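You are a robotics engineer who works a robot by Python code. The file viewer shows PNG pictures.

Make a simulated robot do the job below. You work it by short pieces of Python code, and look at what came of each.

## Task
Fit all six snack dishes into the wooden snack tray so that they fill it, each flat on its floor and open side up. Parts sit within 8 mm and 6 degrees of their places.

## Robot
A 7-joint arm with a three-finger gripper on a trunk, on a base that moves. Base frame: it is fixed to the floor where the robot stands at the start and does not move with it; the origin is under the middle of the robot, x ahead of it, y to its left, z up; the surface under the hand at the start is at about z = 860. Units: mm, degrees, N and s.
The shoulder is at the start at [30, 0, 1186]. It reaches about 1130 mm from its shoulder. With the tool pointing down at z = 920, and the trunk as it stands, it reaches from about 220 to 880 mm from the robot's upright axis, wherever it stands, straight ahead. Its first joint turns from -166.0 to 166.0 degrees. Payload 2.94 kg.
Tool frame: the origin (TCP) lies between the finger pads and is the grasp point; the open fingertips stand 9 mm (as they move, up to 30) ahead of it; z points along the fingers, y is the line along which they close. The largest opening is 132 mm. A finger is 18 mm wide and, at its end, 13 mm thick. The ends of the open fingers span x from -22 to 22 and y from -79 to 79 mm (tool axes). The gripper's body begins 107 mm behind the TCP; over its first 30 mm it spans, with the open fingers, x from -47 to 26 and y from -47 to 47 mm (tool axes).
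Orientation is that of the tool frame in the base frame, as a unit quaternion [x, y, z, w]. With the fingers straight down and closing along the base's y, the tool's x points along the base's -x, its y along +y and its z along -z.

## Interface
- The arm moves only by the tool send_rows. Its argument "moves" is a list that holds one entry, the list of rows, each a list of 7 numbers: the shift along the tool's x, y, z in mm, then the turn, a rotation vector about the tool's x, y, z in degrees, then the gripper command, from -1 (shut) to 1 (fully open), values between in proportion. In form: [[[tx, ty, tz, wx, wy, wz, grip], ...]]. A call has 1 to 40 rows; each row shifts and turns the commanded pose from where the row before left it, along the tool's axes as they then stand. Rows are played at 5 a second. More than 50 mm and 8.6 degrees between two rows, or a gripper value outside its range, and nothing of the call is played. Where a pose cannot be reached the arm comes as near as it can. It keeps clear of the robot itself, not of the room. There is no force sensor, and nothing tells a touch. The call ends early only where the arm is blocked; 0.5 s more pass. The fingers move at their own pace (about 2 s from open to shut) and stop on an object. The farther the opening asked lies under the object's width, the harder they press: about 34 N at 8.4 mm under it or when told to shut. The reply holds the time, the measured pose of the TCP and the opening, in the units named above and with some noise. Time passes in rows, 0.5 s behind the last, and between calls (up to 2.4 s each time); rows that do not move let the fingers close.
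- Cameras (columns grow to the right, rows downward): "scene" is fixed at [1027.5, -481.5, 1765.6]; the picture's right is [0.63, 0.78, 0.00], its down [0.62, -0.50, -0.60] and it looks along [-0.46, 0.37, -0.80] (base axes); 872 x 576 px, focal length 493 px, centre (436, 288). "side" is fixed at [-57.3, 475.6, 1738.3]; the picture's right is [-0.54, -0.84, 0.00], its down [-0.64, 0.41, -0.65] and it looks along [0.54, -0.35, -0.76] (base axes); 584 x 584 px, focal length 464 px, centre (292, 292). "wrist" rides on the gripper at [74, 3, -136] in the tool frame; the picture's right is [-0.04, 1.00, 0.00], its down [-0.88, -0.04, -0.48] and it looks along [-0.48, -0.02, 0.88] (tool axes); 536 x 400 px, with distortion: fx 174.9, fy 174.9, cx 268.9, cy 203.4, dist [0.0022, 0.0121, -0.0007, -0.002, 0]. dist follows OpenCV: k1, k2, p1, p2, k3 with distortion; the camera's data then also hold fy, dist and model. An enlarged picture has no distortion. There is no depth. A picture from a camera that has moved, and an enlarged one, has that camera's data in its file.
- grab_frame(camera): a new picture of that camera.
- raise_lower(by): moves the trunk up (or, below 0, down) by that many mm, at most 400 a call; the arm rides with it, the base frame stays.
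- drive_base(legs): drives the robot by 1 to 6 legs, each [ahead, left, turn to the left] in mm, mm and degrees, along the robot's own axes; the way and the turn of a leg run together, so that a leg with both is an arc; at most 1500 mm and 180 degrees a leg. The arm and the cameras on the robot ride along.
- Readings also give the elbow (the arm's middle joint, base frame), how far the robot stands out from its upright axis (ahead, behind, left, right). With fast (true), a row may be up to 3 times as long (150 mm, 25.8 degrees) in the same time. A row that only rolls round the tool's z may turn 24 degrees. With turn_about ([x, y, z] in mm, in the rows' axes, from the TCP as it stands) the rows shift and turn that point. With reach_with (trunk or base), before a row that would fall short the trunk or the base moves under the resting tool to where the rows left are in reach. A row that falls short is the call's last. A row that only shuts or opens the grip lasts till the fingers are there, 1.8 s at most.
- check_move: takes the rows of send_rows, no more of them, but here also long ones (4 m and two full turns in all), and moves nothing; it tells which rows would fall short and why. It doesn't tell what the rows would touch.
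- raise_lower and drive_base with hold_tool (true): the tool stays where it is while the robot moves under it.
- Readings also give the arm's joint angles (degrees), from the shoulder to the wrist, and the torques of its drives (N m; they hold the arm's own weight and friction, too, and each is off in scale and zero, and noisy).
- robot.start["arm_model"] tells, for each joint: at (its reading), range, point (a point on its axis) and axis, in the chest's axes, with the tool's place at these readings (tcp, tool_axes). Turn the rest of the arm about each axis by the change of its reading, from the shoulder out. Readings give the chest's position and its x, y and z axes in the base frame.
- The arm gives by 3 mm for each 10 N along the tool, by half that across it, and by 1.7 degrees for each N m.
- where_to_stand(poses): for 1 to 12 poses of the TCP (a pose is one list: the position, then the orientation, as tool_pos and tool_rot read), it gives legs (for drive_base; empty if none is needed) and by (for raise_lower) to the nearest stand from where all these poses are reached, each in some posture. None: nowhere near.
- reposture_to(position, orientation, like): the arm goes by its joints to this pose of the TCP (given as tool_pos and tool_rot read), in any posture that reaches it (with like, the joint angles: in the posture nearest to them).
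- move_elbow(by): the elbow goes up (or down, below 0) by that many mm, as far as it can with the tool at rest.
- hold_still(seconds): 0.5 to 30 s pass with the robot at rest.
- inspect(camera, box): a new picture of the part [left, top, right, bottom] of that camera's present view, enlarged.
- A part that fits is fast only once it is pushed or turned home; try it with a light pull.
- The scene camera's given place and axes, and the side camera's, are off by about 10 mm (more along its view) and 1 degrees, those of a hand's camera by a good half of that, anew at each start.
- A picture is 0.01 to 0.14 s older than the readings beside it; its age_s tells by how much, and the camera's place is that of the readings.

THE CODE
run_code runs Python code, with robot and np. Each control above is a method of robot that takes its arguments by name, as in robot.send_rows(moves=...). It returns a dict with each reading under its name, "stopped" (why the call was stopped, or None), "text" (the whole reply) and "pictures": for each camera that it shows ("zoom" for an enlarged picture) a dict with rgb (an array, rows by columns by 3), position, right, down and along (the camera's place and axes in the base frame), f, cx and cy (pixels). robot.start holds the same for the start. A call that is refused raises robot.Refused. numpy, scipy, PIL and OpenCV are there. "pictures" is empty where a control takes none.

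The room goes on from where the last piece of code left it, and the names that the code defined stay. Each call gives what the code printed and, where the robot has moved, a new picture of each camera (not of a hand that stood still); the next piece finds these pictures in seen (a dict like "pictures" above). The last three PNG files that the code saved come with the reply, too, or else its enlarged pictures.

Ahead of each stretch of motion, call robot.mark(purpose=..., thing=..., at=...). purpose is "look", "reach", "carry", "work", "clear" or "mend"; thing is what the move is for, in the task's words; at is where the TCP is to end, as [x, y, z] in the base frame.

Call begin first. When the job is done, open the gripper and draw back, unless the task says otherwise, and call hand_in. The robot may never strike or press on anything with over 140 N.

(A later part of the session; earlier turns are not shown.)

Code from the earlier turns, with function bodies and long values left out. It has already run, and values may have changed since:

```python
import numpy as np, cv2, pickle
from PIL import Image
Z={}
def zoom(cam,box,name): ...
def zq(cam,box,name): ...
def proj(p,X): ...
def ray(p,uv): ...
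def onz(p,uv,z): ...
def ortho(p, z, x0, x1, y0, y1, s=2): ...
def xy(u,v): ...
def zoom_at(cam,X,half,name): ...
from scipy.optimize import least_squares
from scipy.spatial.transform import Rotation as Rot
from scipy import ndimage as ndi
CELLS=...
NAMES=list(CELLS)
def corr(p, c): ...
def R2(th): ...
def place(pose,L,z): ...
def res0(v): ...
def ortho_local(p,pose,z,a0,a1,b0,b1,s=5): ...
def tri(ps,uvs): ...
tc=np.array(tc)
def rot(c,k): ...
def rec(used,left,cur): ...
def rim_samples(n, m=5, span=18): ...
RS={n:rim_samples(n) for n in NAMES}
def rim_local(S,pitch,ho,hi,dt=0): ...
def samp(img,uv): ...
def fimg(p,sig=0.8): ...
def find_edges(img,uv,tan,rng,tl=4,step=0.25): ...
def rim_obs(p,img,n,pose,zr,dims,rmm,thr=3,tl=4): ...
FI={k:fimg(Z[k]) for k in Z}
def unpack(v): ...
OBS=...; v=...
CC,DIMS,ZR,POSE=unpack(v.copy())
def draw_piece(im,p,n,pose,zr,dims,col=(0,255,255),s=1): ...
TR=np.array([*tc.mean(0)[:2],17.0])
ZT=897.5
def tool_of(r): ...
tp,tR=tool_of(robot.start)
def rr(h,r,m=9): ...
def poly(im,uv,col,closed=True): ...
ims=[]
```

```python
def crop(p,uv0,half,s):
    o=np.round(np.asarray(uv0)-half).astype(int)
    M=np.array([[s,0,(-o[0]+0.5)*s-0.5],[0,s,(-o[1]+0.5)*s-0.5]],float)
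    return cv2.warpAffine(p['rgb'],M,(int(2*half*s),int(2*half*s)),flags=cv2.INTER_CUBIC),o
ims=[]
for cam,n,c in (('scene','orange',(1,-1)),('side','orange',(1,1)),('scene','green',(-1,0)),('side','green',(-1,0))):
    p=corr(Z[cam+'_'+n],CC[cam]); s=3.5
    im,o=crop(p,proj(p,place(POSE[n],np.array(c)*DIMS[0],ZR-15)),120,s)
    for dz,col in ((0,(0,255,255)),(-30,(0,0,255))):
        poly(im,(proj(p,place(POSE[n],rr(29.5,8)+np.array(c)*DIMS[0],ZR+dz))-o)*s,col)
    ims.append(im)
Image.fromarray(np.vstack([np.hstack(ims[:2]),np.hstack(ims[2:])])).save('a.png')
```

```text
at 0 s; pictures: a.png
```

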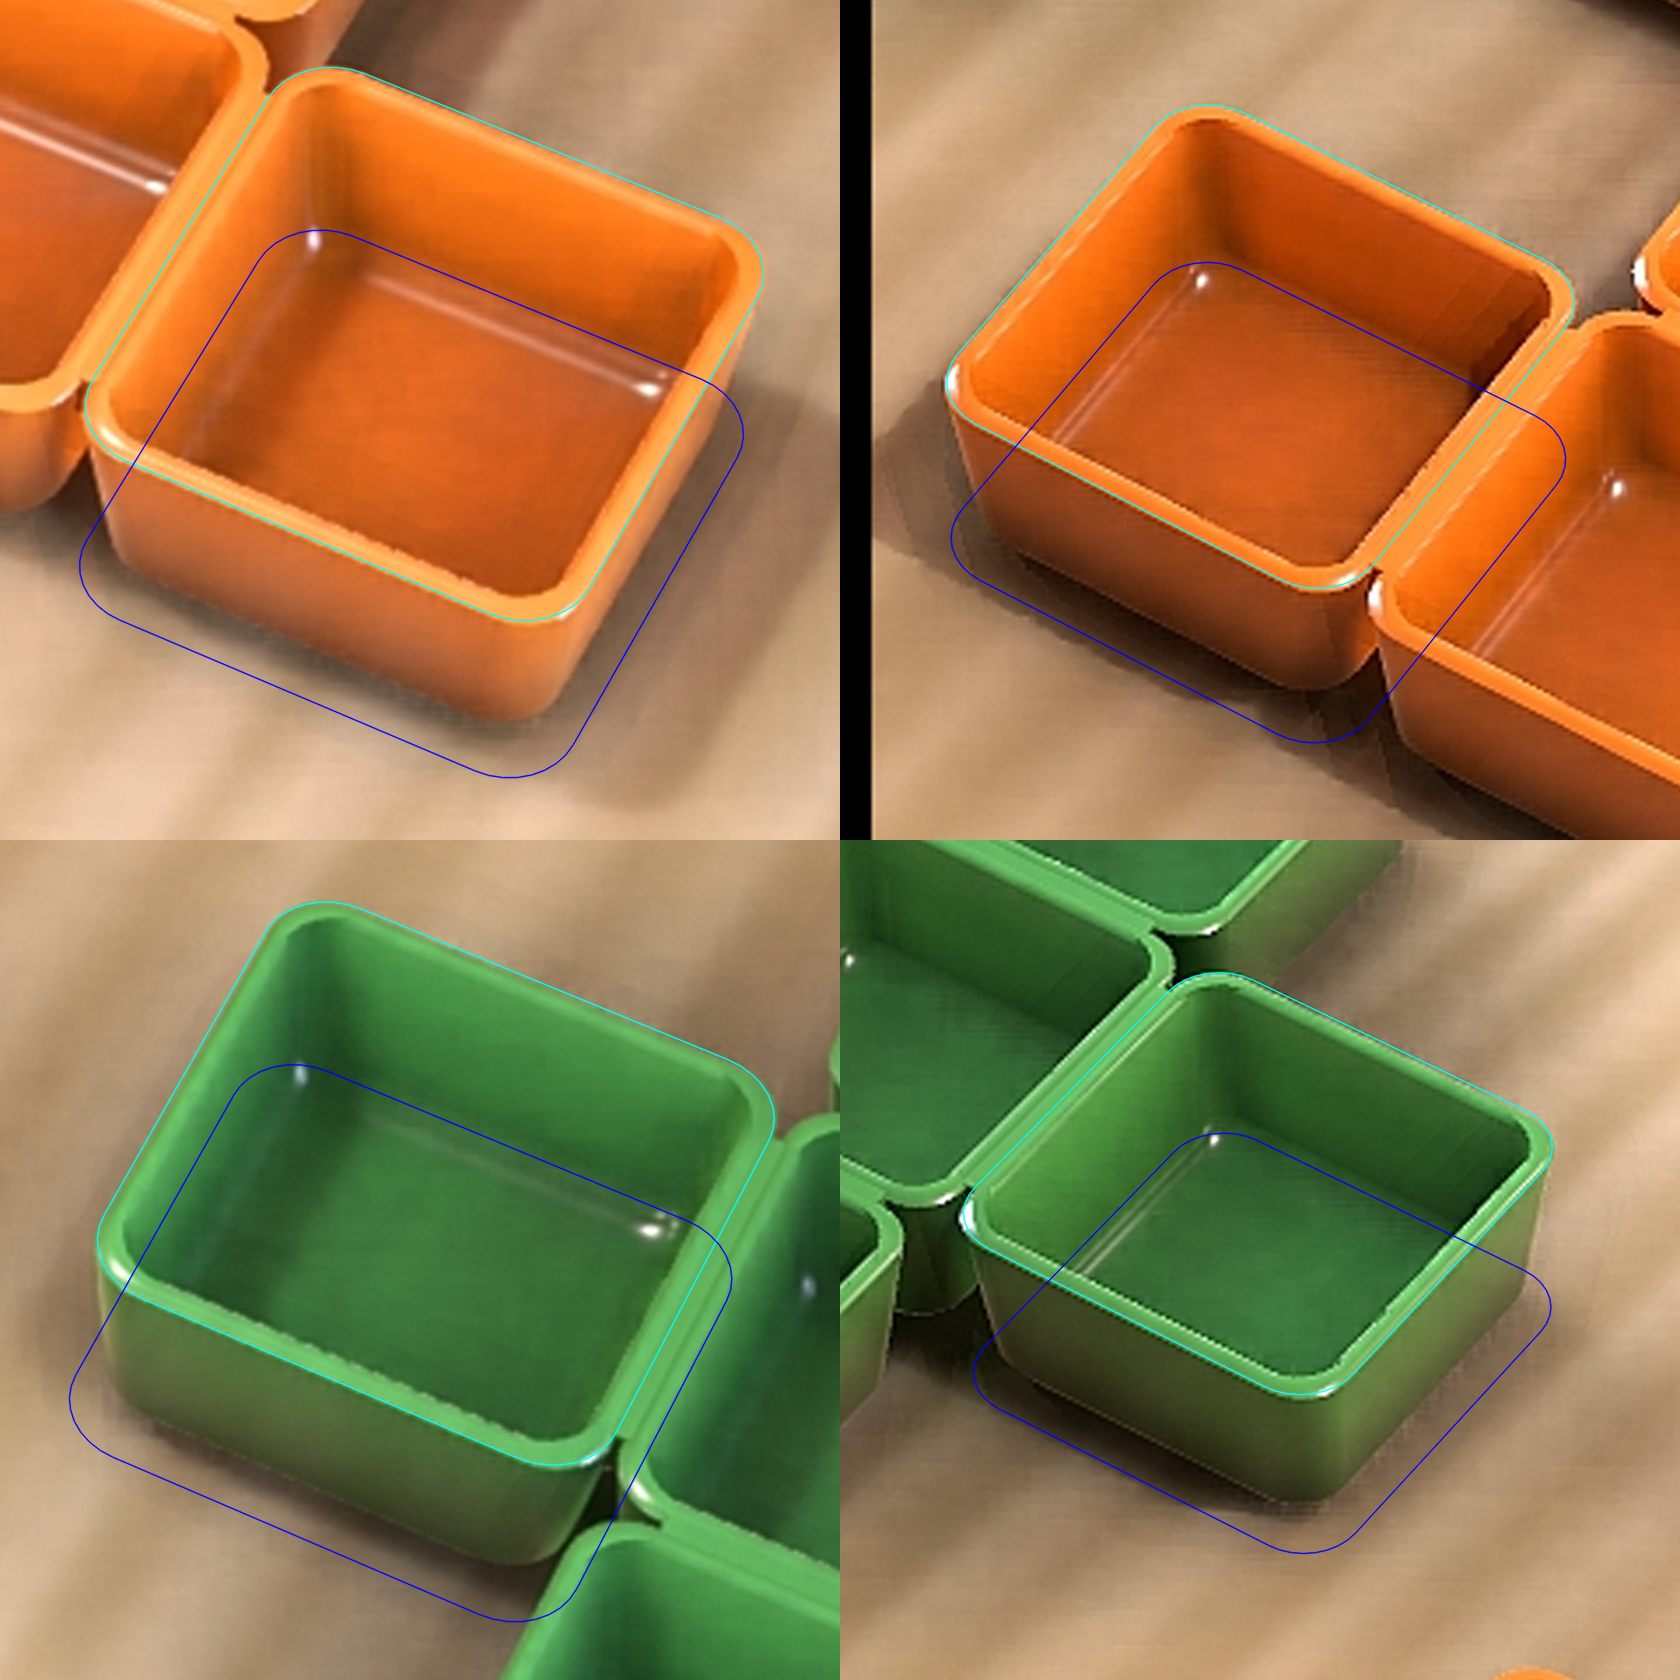

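```python
r=robot.inspect(camera='scene',box=[400,100,550,200]); print({k:v for k,v in r.items() if k not in('pictures','text')})
r=robot.grab_frame(camera='scene'); print({k:v for k,v in r.items() if k not in('pictures','text')})
# landmarks: name -> function of (g: rigid params, w: [cy,dz] finger state)
GP0=np.array([10.0,13.0,-62,-40,-18, 9.0, 6.5, 17.0,47.0,-112,-150])  # capx, off, z1,z2,z3, padx, cap-pad dy, screw x,y,z1,z2
def lm(name,g,w):
    k=name.split('_')
    if k[0]=='cap':   # cap_{s|d}_{+|-}_{0..2}
        sx=1 if k[2]=='+' else -1
        return np.array([sx*(g[0]+(g[1] if k[1]=='d' else 0)),w[0]*(1 if k[1]=='d' else -1),g[2+int(k[3])]+w[1]])
    if k[0]=='pad':   # pad_{s|d}_{finger -1,0,1}_{+|-}
        return np.array([int(k[2])*g[1]+(g[5] if k[3]=='+' else -g[5]),(w[0]-g[6])*(1 if k[1]=='d' else -1),9+w[1]])
    if k[0]=='scr':   # scr_{y sign}_{x sign}_{0,1}
        return np.array([g[7]*(1 if k[2]=='+' else -1),g[8]*(1 if k[1]=='+' else -1),g[9+int(k[3])]])
GO=[dict(tool=tool_of(robot.start),w0=[74.,0.],open=True,obs=[
 ('scene_g0','scene',{'cap_s_-_0':(527.5,475),'cap_s_-_1':(516.5,604),'cap_s_-_2':(510,725),'cap_d_-_0':(1236.5,186),'cap_d_-_1':(1208,317),'cap_d_-_2':(1180,439),
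   'pad_d_1_+':(946,479),'pad_d_1_-':(1011,523),'pad_d_-1_+':(1039,545),'pad_d_-1_-':(1106,589),'scr_-_+_0':(592,77),'scr_-_-_0':(730,167)},2),
 ('side_g0','side',{'cap_d_+_0':(197,620),'cap_d_+_1':(211,746),'cap_d_+_2':(225,867),'cap_s_+_0':(1015,220),'cap_s_+_1':(1002,351),'cap_s_+_2':(990,474),
   'pad_s_0_-':(865,563),'pad_s_0_+':(924,624),'scr_+_+_1':(341,33),'scr_+_-_0':(239,149),'scr_+_+_0':(352,267)},2)])]
OBS0=OBS
def bundle(verbose=True):
    global CC,DIMS,ZR,POSE,GP
    nG=len(GP0)
    def res(v,det=False):
        cs,dims,zr,ps=unpack(v[:34]); g=v[34:34+nG]; r=[]
        for o in OBS0:
            uv=proj(corr(Z[o['key']],cs[o['cam']]),place(ps[o['n']],rim_local(o['S'],*dims),zr))
            r.append(((uv-o['e'])*o['nr']).sum(1)/0.5)
        r=np.concatenate(r); r=[0.5*np.sign(r)*np.sqrt(np.log1p(r*r))]
        for k,G in enumerate(GO):
            w=v[34+nG+8*k:34+nG+8*k+8]; tp,tR=G['tool']
            tp=tp+w[2:5]; tR=Rot.from_rotvec(np.radians(w[5:8])).as_matrix()@tR
            for key,cam,d,s in G['obs']:
                p=corr(Z[key],cs[cam])
                for nm,uv in d.items():
                    e=(proj(p,tp+tR@lm(nm,g,w))-np.array(uv)/s); r.append(e/(1.2 if nm[:3]=='pad' else 0.6))
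                    if det: print(key,nm,e)
            r.append(w[2:5]/0.3); r.append(w[5:8]/0.12)
            r.append([(w[0]-G['w0'][0])/10,(w[1]-G['w0'][1])/(0.5 if G['open'] else 10)])
        r.append((g-GP0)/np.array([5,.3,20,20,20,.5,5,10,3,20,20]))
        return np.concatenate(r+[cs['scene']/[7,7,12,.7,.7,.7],cs['side']/[7,7,12,.7,.7,.7],[(zr-888)/8]])
    v=np.r_[CC['scene'],CC['side'],DIMS,ZR,np.concatenate([POSE[n] for n in NAMES]),GP0,np.concatenate([np.r_[G['w0'],np.zeros(6)] for G in GO])]
    s=least_squares(res,v); v=s.x
    if verbose: res(v,True)
    sd=np.sqrt(np.diag(np.linalg.inv(s.jac.T@s.jac)))
    CC,DIMS,ZR,POSE=unpack(v[:34].copy()); GP=v[34:34+nG].copy()
    for k,G in enumerate(GO): G['w']=v[34+nG+8*k:34+nG+8*k+8].copy(); print('G',k,G['w'])
    print(CC,DIMS,ZR,sd[12:16]); print(GP)
    for k,n in enumerate(NAMES): print(n,POSE[n],sd[16+3*k:19+3*k])
bundle()
```

```text
{'stopped': None, '5.76 times; it has an f, cx and cy of its own': ''}
{'stopped': None, 'taken': ''}
scene_g0 cap_s_-_0 [ 0.99 -1.02]
scene_g0 cap_s_-_1 [ 0.58 -0.12]
scene_g0 cap_s_-_2 [-1.75  1.04]
scene_g0 cap_d_-_0 [-1.08  0.06]
scene_g0 cap_d_-_1 [-0.2  -0.59]
scene_g0 cap_d_-_2 [ 1.17 -0.29]
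scene_g0 pad_d_1_+ [-0.37  0.33]
scene_g0 pad_d_1_- [-0.14  0.63]
scene_g0 pad_d_-1_+ [ 0.22 -0.58]
scene_g0 pad_d_-1_- [0.24 0.26]
scene_g0 scr_-_+_0 [0.26 0.21]
scene_g0 scr_-_-_0 [-0.03  0.56]
side_g0 cap_d_+_0 [ 1.16 -0.7 ]
side_g0 cap_d_+_1 [0.17 0.63]
side_g0 cap_d_+_2 [-1.19  0.45]
side_g0 cap_s_+_0 [-2.13  1.3 ]
side_g0 cap_s_+_1 [0.1  0.09]
side_g0 cap_s_+_2 [ 2.07 -0.88]
side_g0 pad_s_0_- [0.15 0.45]
side_g0 pad_s_0_+ [ 0.03 -1.04]
side_g0 scr_+_+_1 [-0.67  0.04]
side_g0 scr_+_-_0 [-0.08 -0.42]
side_g0 scr_+_+_0 [ 0.59 -0.36]
G 0 [79.27 -0.03 -0.01  0.01  0.01 -0.02 -0.14 -0.07]
{'scene': array([ 6.84,  6.6 , -2.16, -0.43,  0.59, -0.46]), 'side': array([ 7.06,  0.15, 12.43,  0.08, -0.27, -0.18])} [59.88 29.42 26.57] 886.3799195200387 [0.46 0.23 0.2  2.15]
[  10.14   13.07  -71.58  -45.41  -19.57    9.12   12.42   16.93   46.2  -119.02 -159.08]
green [705.21  69.98  23.34] [1.76 0.79 0.13]
orange [496.14  -2.31  24.22] [0.48 1.11 0.13]
red [532.78 265.73  25.74] [0.6  1.04 0.14]
white [353.32 146.57  27.08] [1.03 0.43 0.14]
yellow [284.46 404.66  25.93] [1.64 2.09 0.15]
blue [445.14 514.62  19.18] [0.92 2.89 0.13]
at 0 s; pictures: 033_zoom.png
```

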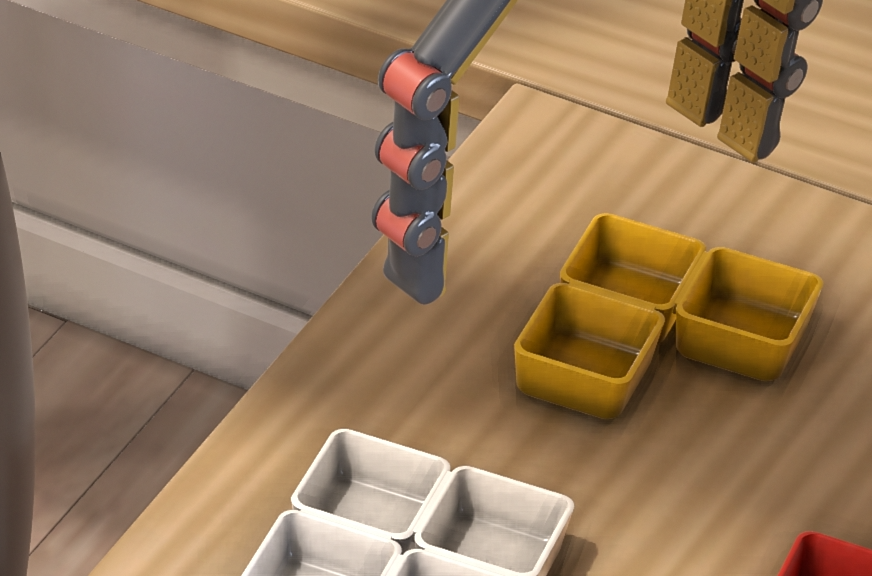

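```python
GP0=np.r_[GP,0.7,0.7]
_lm=lm
def lm(name,g,w):
    k=name.split('_')
    if k[0]=='cap':
        sx=1 if k[2]=='+' else -1; j=int(k[3]); dy=[g[11]+g[12],g[12],0][j]
        return np.array([sx*(g[0]+(g[1] if k[1]=='d' else 0)),(w[0]+dy)*(1 if k[1]=='d' else -1),g[2+j]+w[1]])
    return _lm(name,g,w)
GP0[1]=13; GP0[5]=9; GP0[8]=46.5
GSD=np.array([5,.3,20,20,20,.5,5,10,3,20,20,3,3])
def bundle(verbose=False):
    global CC,DIMS,ZR,POSE,GP
    nG=len(GP0)
    def res(v,det=False):
        cs,dims,zr,ps=unpack(v[:34]); g=v[34:34+nG]; r=[]
        for o in OBS0:
            uv=proj(corr(Z[o['key']],cs[o['cam']]),place(ps[o['n']],rim_local(o['S'],*dims),zr))
            r.append(((uv-o['e'])*o['nr']).sum(1)/0.5)
        r=np.concatenate(r); r=[0.5*np.sign(r)*np.sqrt(np.log1p(r*r))]
        for k,G in enumerate(GO):
            w=v[34+nG+8*k:34+nG+8*k+8]; tp,tR=G['tool']
            tp=tp+w[2:5]; tR=Rot.from_rotvec(np.radians(w[5:8])).as_matrix()@tR
            for key,cam,d,s in G['obs']:
                p=corr(Z[key],cs[cam])
                for nm,uv in d.items():
                    e=(proj(p,tp+tR@lm(nm,g,w))-np.array(uv)/s); r.append(e/(1.2 if nm[:3]=='pad' else 0.6))
                    if det: print(key,nm,e)
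            r.append(w[2:5]/0.3); r.append(w[5:8]/0.12)
            r.append([(w[0]-G['w0'][0])/10,(w[1]-G['w0'][1])/(0.5 if G['open'] else 10)])
        r.append((g-GP0)/GSD)
        return np.concatenate(r+[cs['scene']/[7,7,12,.7,.7,.7],cs['side']/[7,7,12,.7,.7,.7],[(zr-888)/8]])
    v=np.r_[CC['scene'],CC['side'],DIMS,ZR,np.concatenate([POSE[n] for n in NAMES]),GP0,np.concatenate([np.r_[G['w0'],np.zeros(6)] for G in GO])]
    s=least_squares(res,v); v=s.x
    if verbose: res(v,True)
    sd=np.sqrt(np.diag(np.linalg.inv(s.jac.T@s.jac)))
    CC,DIMS,ZR,POSE=unpack(v[:34].copy()); GP=v[34:34+nG].copy()
    for k,G in enumerate(GO): G['w']=v[34+nG+8*k:34+nG+8*k+8].copy(); print('G',k,G['w'])
    print(CC,DIMS,ZR,sd[12:16]); print(GP)
    for k,n in enumerate(NAMES): print(n,POSE[n],sd[16+3*k:19+3*k])
bundle()
for k in Z:
    if k not in FI: FI[k]=fimg(Z[k])
# tray edge samples: (normal a, normal b, t, kind 0 outer/1 inner)
def tray_samples(cam):
    out=[]
    far={'scene':((-1,0),(0,1)),'side':((1,0),(0,-1))}[cam]
    for nn in ((1,0),(-1,0),(0,1),(0,-1)):
        L=165 if nn[0] else 105
        for t in np.arange(-L,L+1,7.5): out.append((*nn,t,0 if nn in far else 1))
    return np.array(out,float)
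def tray_pts(S,T,dt=0,dn=0):
    h=np.where(S[:,0]!=0,T[3],T[4])+np.where(S[:,3]==0,T[5],0)+dn
    L=S[:,:2]*h[:,None]+np.stack([-S[:,1],S[:,0]],1)*(S[:,2:3]+dt)
    return place(T[:3],L,np.where(S[:,3]==0,T[6],T[7]))
def tray_obs(keys,T,rmm):
    O=[]
    for key,cam in keys:
        p=corr(Z[key],CC[cam]); S=tray_samples(cam)
        uv=proj(p,tray_pts(S,T)); t=proj(p,tray_pts(S,T,dt=1))-uv; t/=np.linalg.norm(t,axis=1,keepdims=True)
        dn=proj(p,tray_pts(S,T,dn=1))-uv; sc=np.abs(dn[:,0]*-t[:,1]+dn[:,1]*t[:,0])
        if key not in FI: FI[key]=fimg(Z[key])
        e,nr,g,ok=find_edges(FI[key],uv,t,rmm*sc,tl=6); ok&=g>2
        O.append(dict(key=key,cam=cam,S=S[ok],e=e[ok],nr=nr[ok],sc=sc[ok]))
    return O
def tray_res(O,T): return [((proj(corr(Z[o['key']],CC[o['cam']]),tray_pts(o['S'],T))-o['e'])*o['nr']).sum(1)/o['sc'] for o in O]
p=corr(Z['sd_tray'],CC['side']); q=corr(Z['sc_tray'],CC['scene'])
tc=np.array([tri([p,q],[a,b])[0] for a,b in [((45,310),(694,163)),((316,453),(474,38)),((541,212),(177,344)),((289,101),(421,532))]]); print(tc)
d=(tc[0]-tc[3])+(tc[1]-tc[2]); th=np.degrees(np.arctan2(d[1],d[0]))-90
T=np.r_[tc.mean(0)[:2],th,121,181,7.5,tc[:,2].mean(),tc[:,2].mean()]
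TKEYS=[(f'{cam}_tc{k}',cam) for cam in ('scene','side') for k in range(4)]
for rmm in (3,2.5,2,1.5,1.2):
    TO=tray_obs(TKEYS,T,rmm)
    s=least_squares(lambda T:np.r_[np.concatenate(tray_res(TO,T))/0.2,(T[6]-T[7])/2],T,loss='cauchy'); T=s.x
    print(T,np.median(np.abs(s.fun))*0.2)
rs=np.concatenate(tray_res(TO,T)); SS=np.concatenate([o['S'] for o in TO])
for key in sorted(set(map(tuple,SS[:,[0,1,3]]))):
    m=(SS[:,[0,1,3]]==key).all(1); print(np.array(key),m.sum(),np.percentile(rs[m],[10,50,90]),np.polyfit(SS[m,2],rs[m],1)[0]*57.3)
X,e=tri([corr(Z['sc_pieces'],CC['scene']),corr(Z['sd_pieces'],CC['side'])],[(659,244),(179,123)]); print('bottle top',X,e)
ims=[]
for key,cam in TKEYS:
    p=corr(Z[key],CC[cam]); im=p['rgb'].copy()
    for uv in proj(p,tray_pts(tray_samples(cam),T)): cv2.circle(im,tuple(np.round((uv-0.5)*16).astype(int).tolist()),20,(0,255,255),-1,cv2.LINE_AA,4)
    ims.append(im)
Image.fromarray(np.vstack([np.hstack([ims[1],ims[0]]),np.hstack([ims[2],ims[3]])])).save('a.png')
Image.fromarray(np.vstack([np.hstack([ims[7],ims[6]]),np.hstack([ims[4],ims[5]])])).save('b.png')
```

```text
G 0 [78.67 -0.04 -0.01  0.01  0.01 -0.02 -0.13 -0.06]
{'scene': array([ 6.58,  6.84, -2.58, -0.43,  0.6 , -0.45]), 'side': array([ 6.82,  0.27, 11.94,  0.08, -0.25, -0.18])} [59.91 29.43 26.58] 886.2768826870663 [0.46 0.23 0.2  2.15]
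[  10.1    13.08  -71.56  -45.4   -19.57    9.12   11.82   16.94   46.29 -119.1  -159.18    0.56    0.69]
green [705.29  69.88  23.33] [1.76 0.79 0.13]
orange [496.11  -2.41  24.21] [0.48 1.11 0.13]
red [532.8  265.77  25.73] [0.6  1.04 0.14]
white [353.23 146.59  27.07] [1.03 0.43 0.14]
yellow [284.38 404.83  25.93] [1.64 2.09 0.15]
blue [445.15 514.82  19.16] [0.92 2.89 0.14]
[[ 667.31 -124.48  893.33]
 [ 440.89 -197.88  893.36]
 [ 543.84 -537.32  893.81]
 [ 775.01 -466.59  892.42]]
[ 606.94 -332.64   17.12  121.89  182.91    9.13  890.53  893.58] 0.054215978589025694
[ 606.96 -332.69   17.12  121.91  182.97    9.19  890.4   893.58] 0.052299717111189886
[ 606.97 -332.69   17.12  121.91  182.97    9.19  890.4   893.58] 0.054579587478018526
[ 606.97 -332.69   17.12  121.91  182.97    9.19  890.4   893.58] 0.053440862266912165
[ 606.97 -332.69   17.12  121.91  182.96    9.19  890.4   893.58] 0.05226116069857661
[-1.  0.  0.] 39 [-0.1  -0.04 -0.  ] -0.015690051622883033
[-1.  0.  1.] 65 [-0.06  0.1   0.96] 0.058485032159785275
[ 0. -1.  0.] 44 [-0.1  -0.01  0.08] 0.05957036979066583
[ 0. -1.  1.] 35 [-0.07  0.01  0.11] -0.06796711096754961
[0. 1. 0.] 44 [-0.04  0.01  0.04] -0.021946849234514537
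[0. 1. 1.] 42 [-0.71 -0.02  0.15] -0.009686760104900261
[1. 0. 0.] 65 [-0.02  0.03  0.07] -0.00040291993971677153
[1. 0. 1.] 35 [-0.89 -0.82 -0.65] -0.0467726773609942
bottle top [702.52 342.86 974.79] [array([ 1.3, -0.4]), array([0.9, 0.4])]
at 0 s; pictures: a.png, b.png
```

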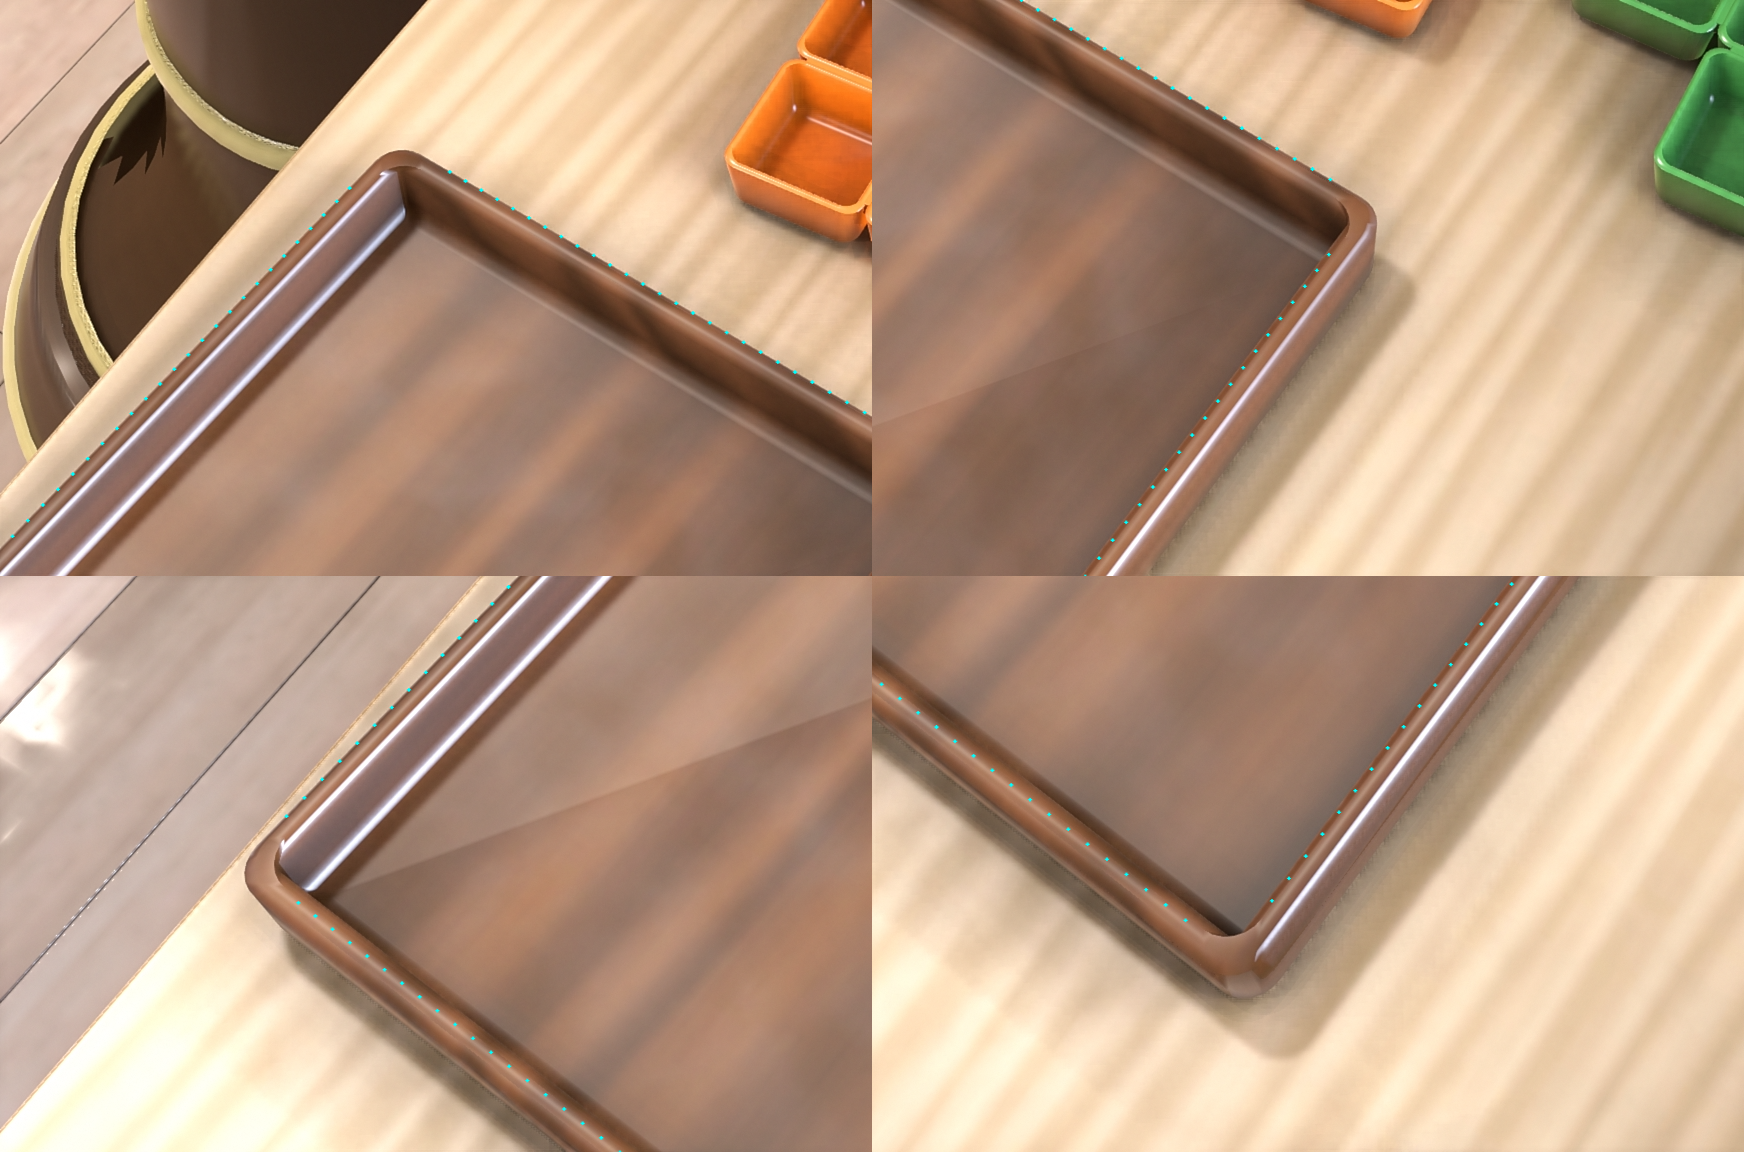

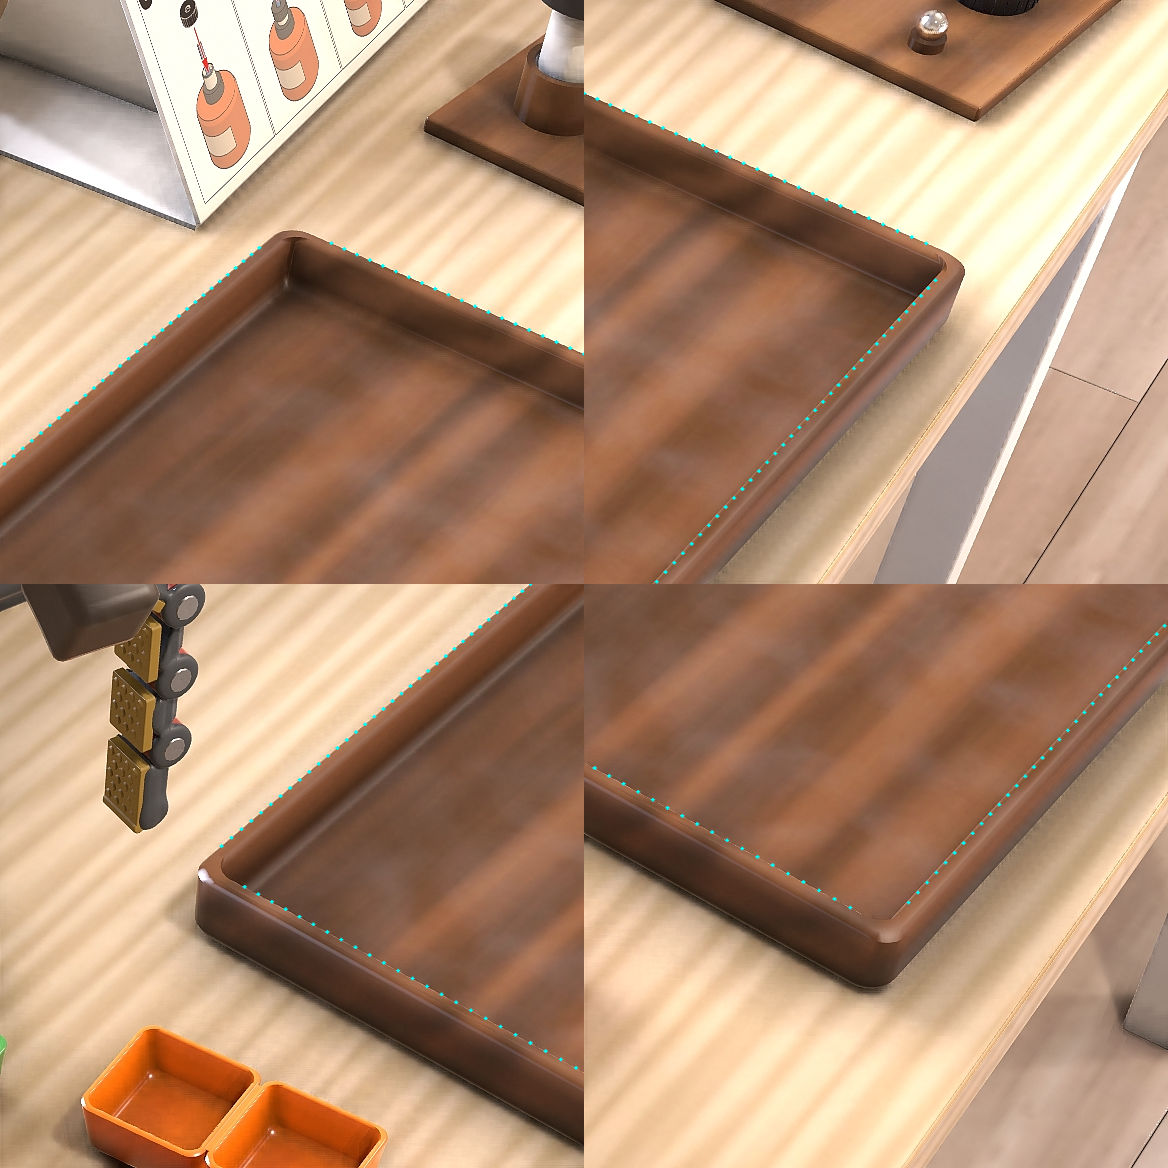

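```python
rows_=[]
ZP=893.0
walls={'far':((1,0),(0,3)),'near':((-1,0),(1,2)),'left':((0,1),(0,1)),'right':((0,-1),(2,3))}
corner_ab={0:(1,1),1:(-1,1),2:(-1,-1),3:(1,-1)}
for wn,(nn,ks) in walls.items():
    for cam in ('scene','side'):
        for k in ks:
            nn=np.array(nn,float); h=120 if nn[0] else 180
            tg=np.array([0,corner_ab[k][1]]) if nn[0] else np.array([corner_ab[k][0],0]); L=180 if nn[0] else 120
            ds=np.arange(-40,45,1/16); ts=np.linspace(L-85,L-45,44)
            G=(h+ds)[None,:,None]*nn+ts[:,None,None]*tg
            key=f'{cam}_tc{k}'; p=corr(Z[key],CC[cam])
            im=samp(p['rgb'].astype(np.float32),proj(p,place(T[:3],G,ZP)))
            im=np.repeat(im.mean(0,keepdims=True),60,0); im=(255*(im/255)**0.7*1.1).clip(0,255).astype(np.uint8)
            X=place(T[:3],h*nn+ts.mean()*tg,ZP); d=p['position']-X
            ta=(d[:2]@(R2(T[2])@nn))/d[2]
            for m in range(-40,45): cv2.line(im,((m+40)*16,60),((m+40)*16,60-(14 if m%10==0 else 9 if m%5==0 else 4)),(0,255,255) if m else (255,0,0),1)
            cv2.putText(im,f'{wn} {cam} {k} tan={ta:.2f}',(5,18),cv2.FONT_HERSHEY_SIMPLEX,0.55,(255,255,255),1)
            rows_.append(im)
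Image.fromarray(np.vstack(rows_)).save('a.png')
```

```text
at 0 s; pictures: a.png
```

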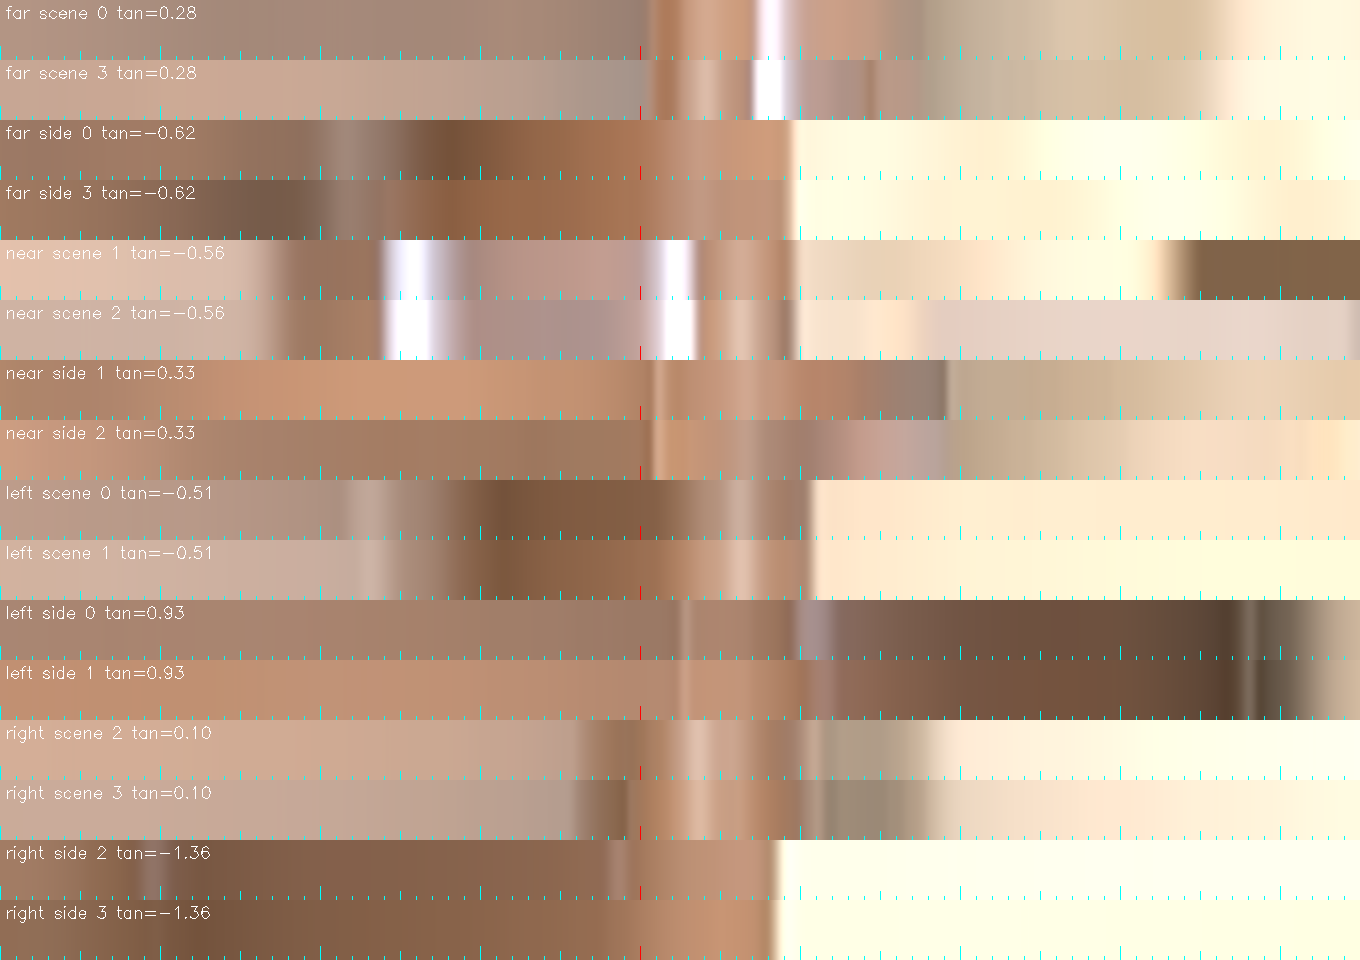

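```python
TRAY=T[:3].copy(); TRAY[:2]+=R2(T[2])@[0,1.05]; print(TRAY)
def zscan(k1,k2,pose,a0,a1,b0,b1,zs,s1=1.0,s2=8):
    out=[]
    for z in zs:
        I=[]
        for key,cam in (k1,k2):
            im=ortho_local(corr(Z[key],CC[cam]),pose,z,a0,a1,b0,b1,2).astype(np.float32)
            g=np.log(im[...,0]+1)
            g=cv2.GaussianBlur(g,(0,0),s1*2)-cv2.GaussianBlur(g,(0,0),s2*2); g=g[16:-16,16:-16]; I.append((g-g.mean())/g.std())
        out.append((I[0]*I[1]).mean())
    out=np.array(out); return zs[out.argmax()],out.max().round(2)
zs=np.arange(850,880,0.25)
for reg in ((-90,90,-140,0),(-90,90,0,140),(-90,0,-140,140),(0,90,-140,140)):
    print('floor',zscan(('sc_tray','scene'),('sd_tray','side'),TRAY,*reg,zs),zscan(('sc_tray','scene'),('sd_tray','side'),TRAY,*reg,zs,0.7,3))
zs=np.arange(845,875,0.25)
for c in ((440,100),(400,300),(590,140),(380,30)):
    print('table',c,zscan(('sc_pieces','scene'),('sd_pieces','side'),[*c,24],-25,25,-25,25,zs,0.7,3))
```

```text
[ 606.66 -331.69   17.12]
floor (np.float64(868.25), np.float32(0.96)) (np.float64(868.0), np.float32(0.83))
floor (np.float64(868.25), np.float32(0.98)) (np.float64(868.0), np.float32(0.88))
floor (np.float64(868.0), np.float32(0.95)) (np.float64(868.0), np.float32(0.82))
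floor (np.float64(868.25), np.float32(0.97)) (np.float64(868.25), np.float32(0.83))
table (440, 100) (np.float64(870.0), np.float32(0.36))
table (400, 300) (np.float64(860.5), np.float32(0.91))
table (590, 140) (np.float64(860.75), np.float32(0.95))
table (380, 30) (np.float64(860.75), np.float32(0.97))
at 0 s; pictures: none, as the robot has not moved
```

```python
R0=np.diag([-1.,1,-1])
def Rtool(psi): return Rot.from_euler('z',psi,degrees=True).as_matrix()@R0
def yaw_of(R): 
    return np.degrees(np.arctan2(-R[0,1]-R[1,0],R[1,1]-R[0,0]))
def gcmd(w): return float(np.clip(w/66-1,-1,1))
CMD=dict(p=np.array(robot.start['tool_pos'],float),R=R0.copy(),psi=0.0,g=1.0)
def curve(pts,rad):
    pts=[np.asarray(p,float) for p in pts]; out=[pts[0]]
    for i in range(1,len(pts)-1):
        a,b,c=pts[i-1:i+2]; r=rad[i-1]; r1,r2=(r if np.ndim(r) else (r,r))
        s=b+(a-b)/np.linalg.norm(a-b)*r1; e=b+(c-b)/np.linalg.norm(c-b)*r2
        out+=list(np.linspace(out[-1],s,20)[1:])
        out+=[(1-t)**2*s+2*t*(1-t)*b+t*t*e for t in np.linspace(0,1,40)[1:]]
    out+=list(np.linspace(out[-1],pts[-1],20)[1:])
    out=np.array(out); d=np.r_[0,np.cumsum(np.linalg.norm(np.diff(out,axis=0),axis=1))]
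    keep=np.r_[True,np.diff(d)>1e-9]; out=out[keep]; d=d[keep]
    s=np.linspace(0,d[-1],600)
    return np.stack([np.interp(s,d,out[:,k]) for k in range(3)],1),s
def plan(pts,psi1,rad=(),yaw_s=(0,0),vmax=47,acc=14,wmax=8.2,v_start=None,v_end=None):
    P,s=curve([CMD['p']]+list(pts),rad); L=s[-1]; ds=s[1]
    u=np.clip((s-yaw_s[0])/(L-yaw_s[0]-yaw_s[1]),0,1)
    w=np.clip(np.minimum(u,1-u)/0.15,0,1); cw=np.cumsum(w); f=(cw-cw[0])/(cw[-1]-cw[0])
    psi=CMD['psi']+(psi1-CMD['psi'])*f
    vl=np.minimum(vmax,wmax/np.maximum(np.abs(np.gradient(psi,ds)),1e-9))
    kap=np.linalg.norm(np.gradient(np.gradient(P,ds,axis=0),ds,axis=0),axis=1)
    vl=np.minimum(vl,np.sqrt(acc*1.3/np.maximum(ndi.uniform_filter1d(kap,15),1e-9)))
    if v_start: vl=np.where(s<v_start[0],np.minimum(vl,v_start[1]),vl)
    if v_end: vl=np.where(s>L-v_end[0],np.minimum(vl,v_end[1]),vl)
    vl[0]=vl[-1]=0
    for i in range(1,len(s)): vl[i]=min(vl[i],np.sqrt(vl[i-1]**2+2*acc*ds))
    for i in range(len(s)-2,-1,-1): vl[i]=min(vl[i],np.sqrt(vl[i+1]**2+2*acc*ds))
    t=np.r_[0,np.cumsum(2*ds/(vl[1:]+vl[:-1]))]; n=int(np.ceil(t[-1])); tt=np.linspace(0,t[-1],n+1)[1:]
    return [(np.array([np.interp(x,t,P[:,k]) for k in range(3)]),float(np.interp(x,t,psi))) for x in tt]
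def to_rows(poses,g):
    p,R=CMD['p'],CMD['R']; rows=[]
    gs=np.broadcast_to(g,(len(poses),))
    for ps,gg in zip(poses,gs):
        q=ps[0]; Rn=Rtool(ps[1]) if len(ps)<3 else ps[2]
        rows.append([*(R.T@(q-p)),*np.degrees(Rot.from_matrix(R.T@Rn).as_rotvec()),gg]); p,R=q,Rn
    return [[float(x) for x in r] for r in rows],p,R
LOG=[]
def run(poses,g):
    global LAST
    rows,p,R=to_rows(poses,g)
    r=robot.send_rows(moves=[rows]); LAST=r
    CMD.update(p=p.copy(),R=R,psi=poses[-1][1],g=rows[-1][6])
    tp,tR=tool_of(r); LOG.append((dict(CMD),{k:v for k,v in r.items() if k!='pictures'}))
    print(len(rows),'rows; t',r['t'],'stopped',r['stopped'],'pos',tp,'err',tp-p,'roterr',np.degrees(Rot.from_matrix(tR@R.T).as_rotvec()),'w',r['width'])
    print('  joints',r['joint angles'],'tq',r['joint torques'],'base',r['robot x, y, heading'],'chest',r['chest position'])
    return r
# grasp wall (cell units) and tool yaw relative to the dish; tray slot (turn, i, j of cell (0,0))
GR={'orange':((0,.5),0),'red':((.5,0),-90),'green':((0,.5),0),'blue':((1.5,0),-90),'yellow':((.5,0),-90),'white':((.5,0),90)}
SLOT={'orange':(0,0,4),'red':(90,2,4),'green':(0,3,3),'blue':(0,0,2),'yellow':(180,3,0),'white':(0,0,0)}
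def slot_pose(n):
    k,i,j=SLOT[n]; xy_=TRAY[:2]+R2(TRAY[2])@(np.array([i-1.5,j-2.5])*DIMS[0]); return np.r_[xy_,TRAY[2]+k]
def grasp_of(n,pose): 
    return pose[:2]+R2(pose[2])@(np.array(GR[n][0])*DIMS[0]),pose[2]+GR[n][1]
for n in GR:
    for lab,pose in (('pick',POSE[n]),('place',slot_pose(n))):
        xy_,psi=grasp_of(n,pose); out=[]
        for z in (897,975):
            rows,_,_=to_rows([(np.r_[xy_,z],psi)],-0.5)
            out.append(robot.check_move(moves=[rows])['text'])
        print(n,lab,xy_,round(psi,1),round(np.hypot(*xy_)),out)
```

```text
orange pick [483.83  24.91] 24.2 484 ['every row is in reach', 'every row is in reach']
orange place [ 485.51 -243.63] 17.1 543 ['every row is in reach', 'every row is in reach']
red pick [559.78 278.78] -64.3 625 ['every row is in reach', 'every row is in reach']
red place [ 600.02 -208.36] 17.1 635 ['every row is in reach', 'every row is in reach']
green pick [693.43  97.38] 23.3 700 ['every row is in reach', 'every row is in reach']
green place [ 674.9  -247.98] 17.1 719 ['every row is in reach', 'every row is in reach']
blue pick [530.03 544.31] -70.8 760 ['every row is in reach', 'every row is in reach']
blue place [ 615.47 -360.31] -72.9 713 ['every row is in reach', 'every row is in reach']
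yellow pick [311.32 417.93] -64.1 521 ['every row is in reach', 'every row is in reach']
yellow place [ 707.99 -457.19] 107.1 843 ['every row is in reach', 'every row is in reach']
white pick [379.91 160.22] 117.1 412 ['every row is in reach', 'every row is in reach']
white place [ 593.48 -492.45] 107.1 771 ['every row is in reach', 'every row is in reach']
at 0 s; pictures: scene, wrist, side
```

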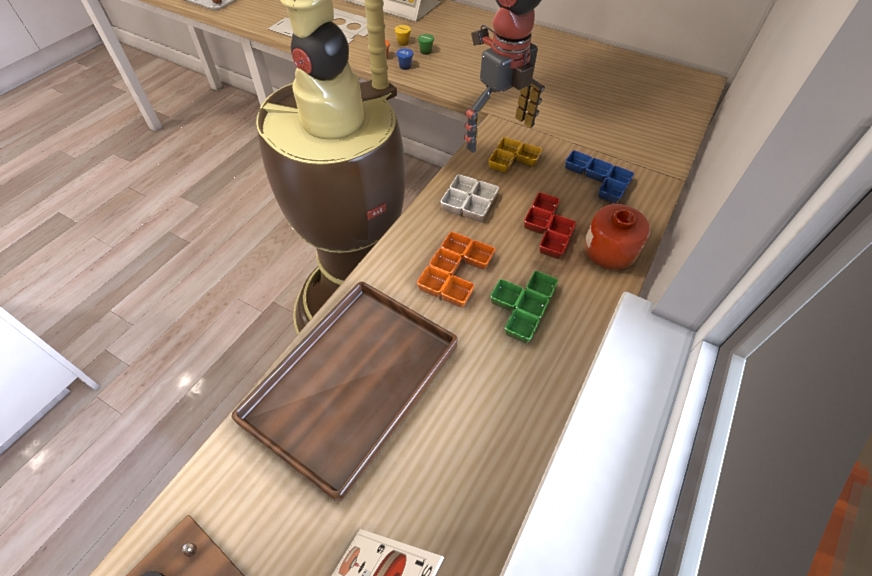

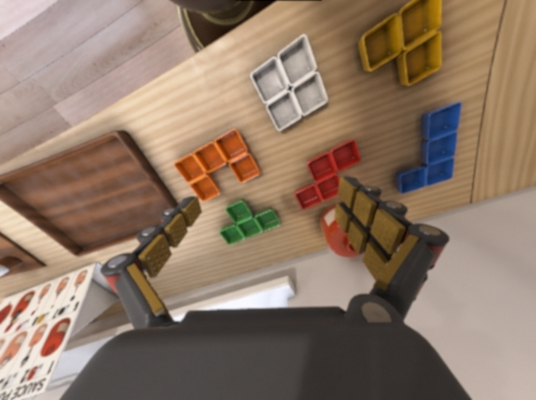

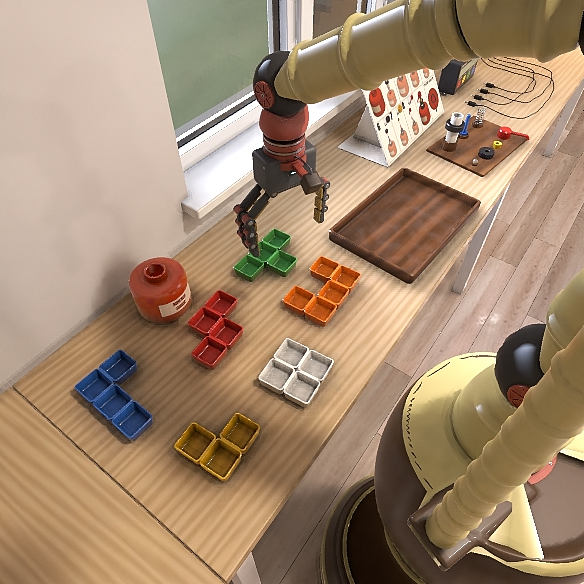

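```python
WOPEN=30
xy_,psi=grasp_of('orange',POSE['orange'])
robot.mark(purpose='reach',thing='orange snack dish',at=[float(xy_[0]),float(xy_[1]),899.])
ps=plan([np.r_[xy_,990],np.r_[xy_,930]],psi,rad=[(120,45)],yaw_s=(0,30),vmax=40)
r=run(ps,gcmd(WOPEN))
def grip_zooms(tag,r,dz=-10,half=52):
    tp,tR=tool_of(r)
    for cam in ('scene','side'):
        p=zoom_at(cam,tp+tR@[0,0,dz],half,f'{cam}_{tag}'); FI[f'{cam}_{tag}']=fimg(p)
        Image.fromarray(cv2.resize(p['rgb'],None,fx=2,fy=2,interpolation=cv2.INTER_CUBIC)).save(cam+'_g.png')
grip_zooms('g1',r,-30)
```

```text
10 rows; t 3.2 stopped None pos [481.1  22.3 932.9] err [-2.73 -2.61  2.9 ] roterr [-0.14  0.09  0.03] w 29.6
  joints [-2.7, 6.5, 36.8, 107.2, -0.3, 29.4, -21.2] tq [-0.45, -21.41, -20.62, -7.23, -0.16, 0.03, 0.15] base [1.4, 1.5, 0.3] chest [5.1, 1.3, 1185.1]
at 3 s; pictures: scene, wrist, side, scene_g.png, side_g.png
```

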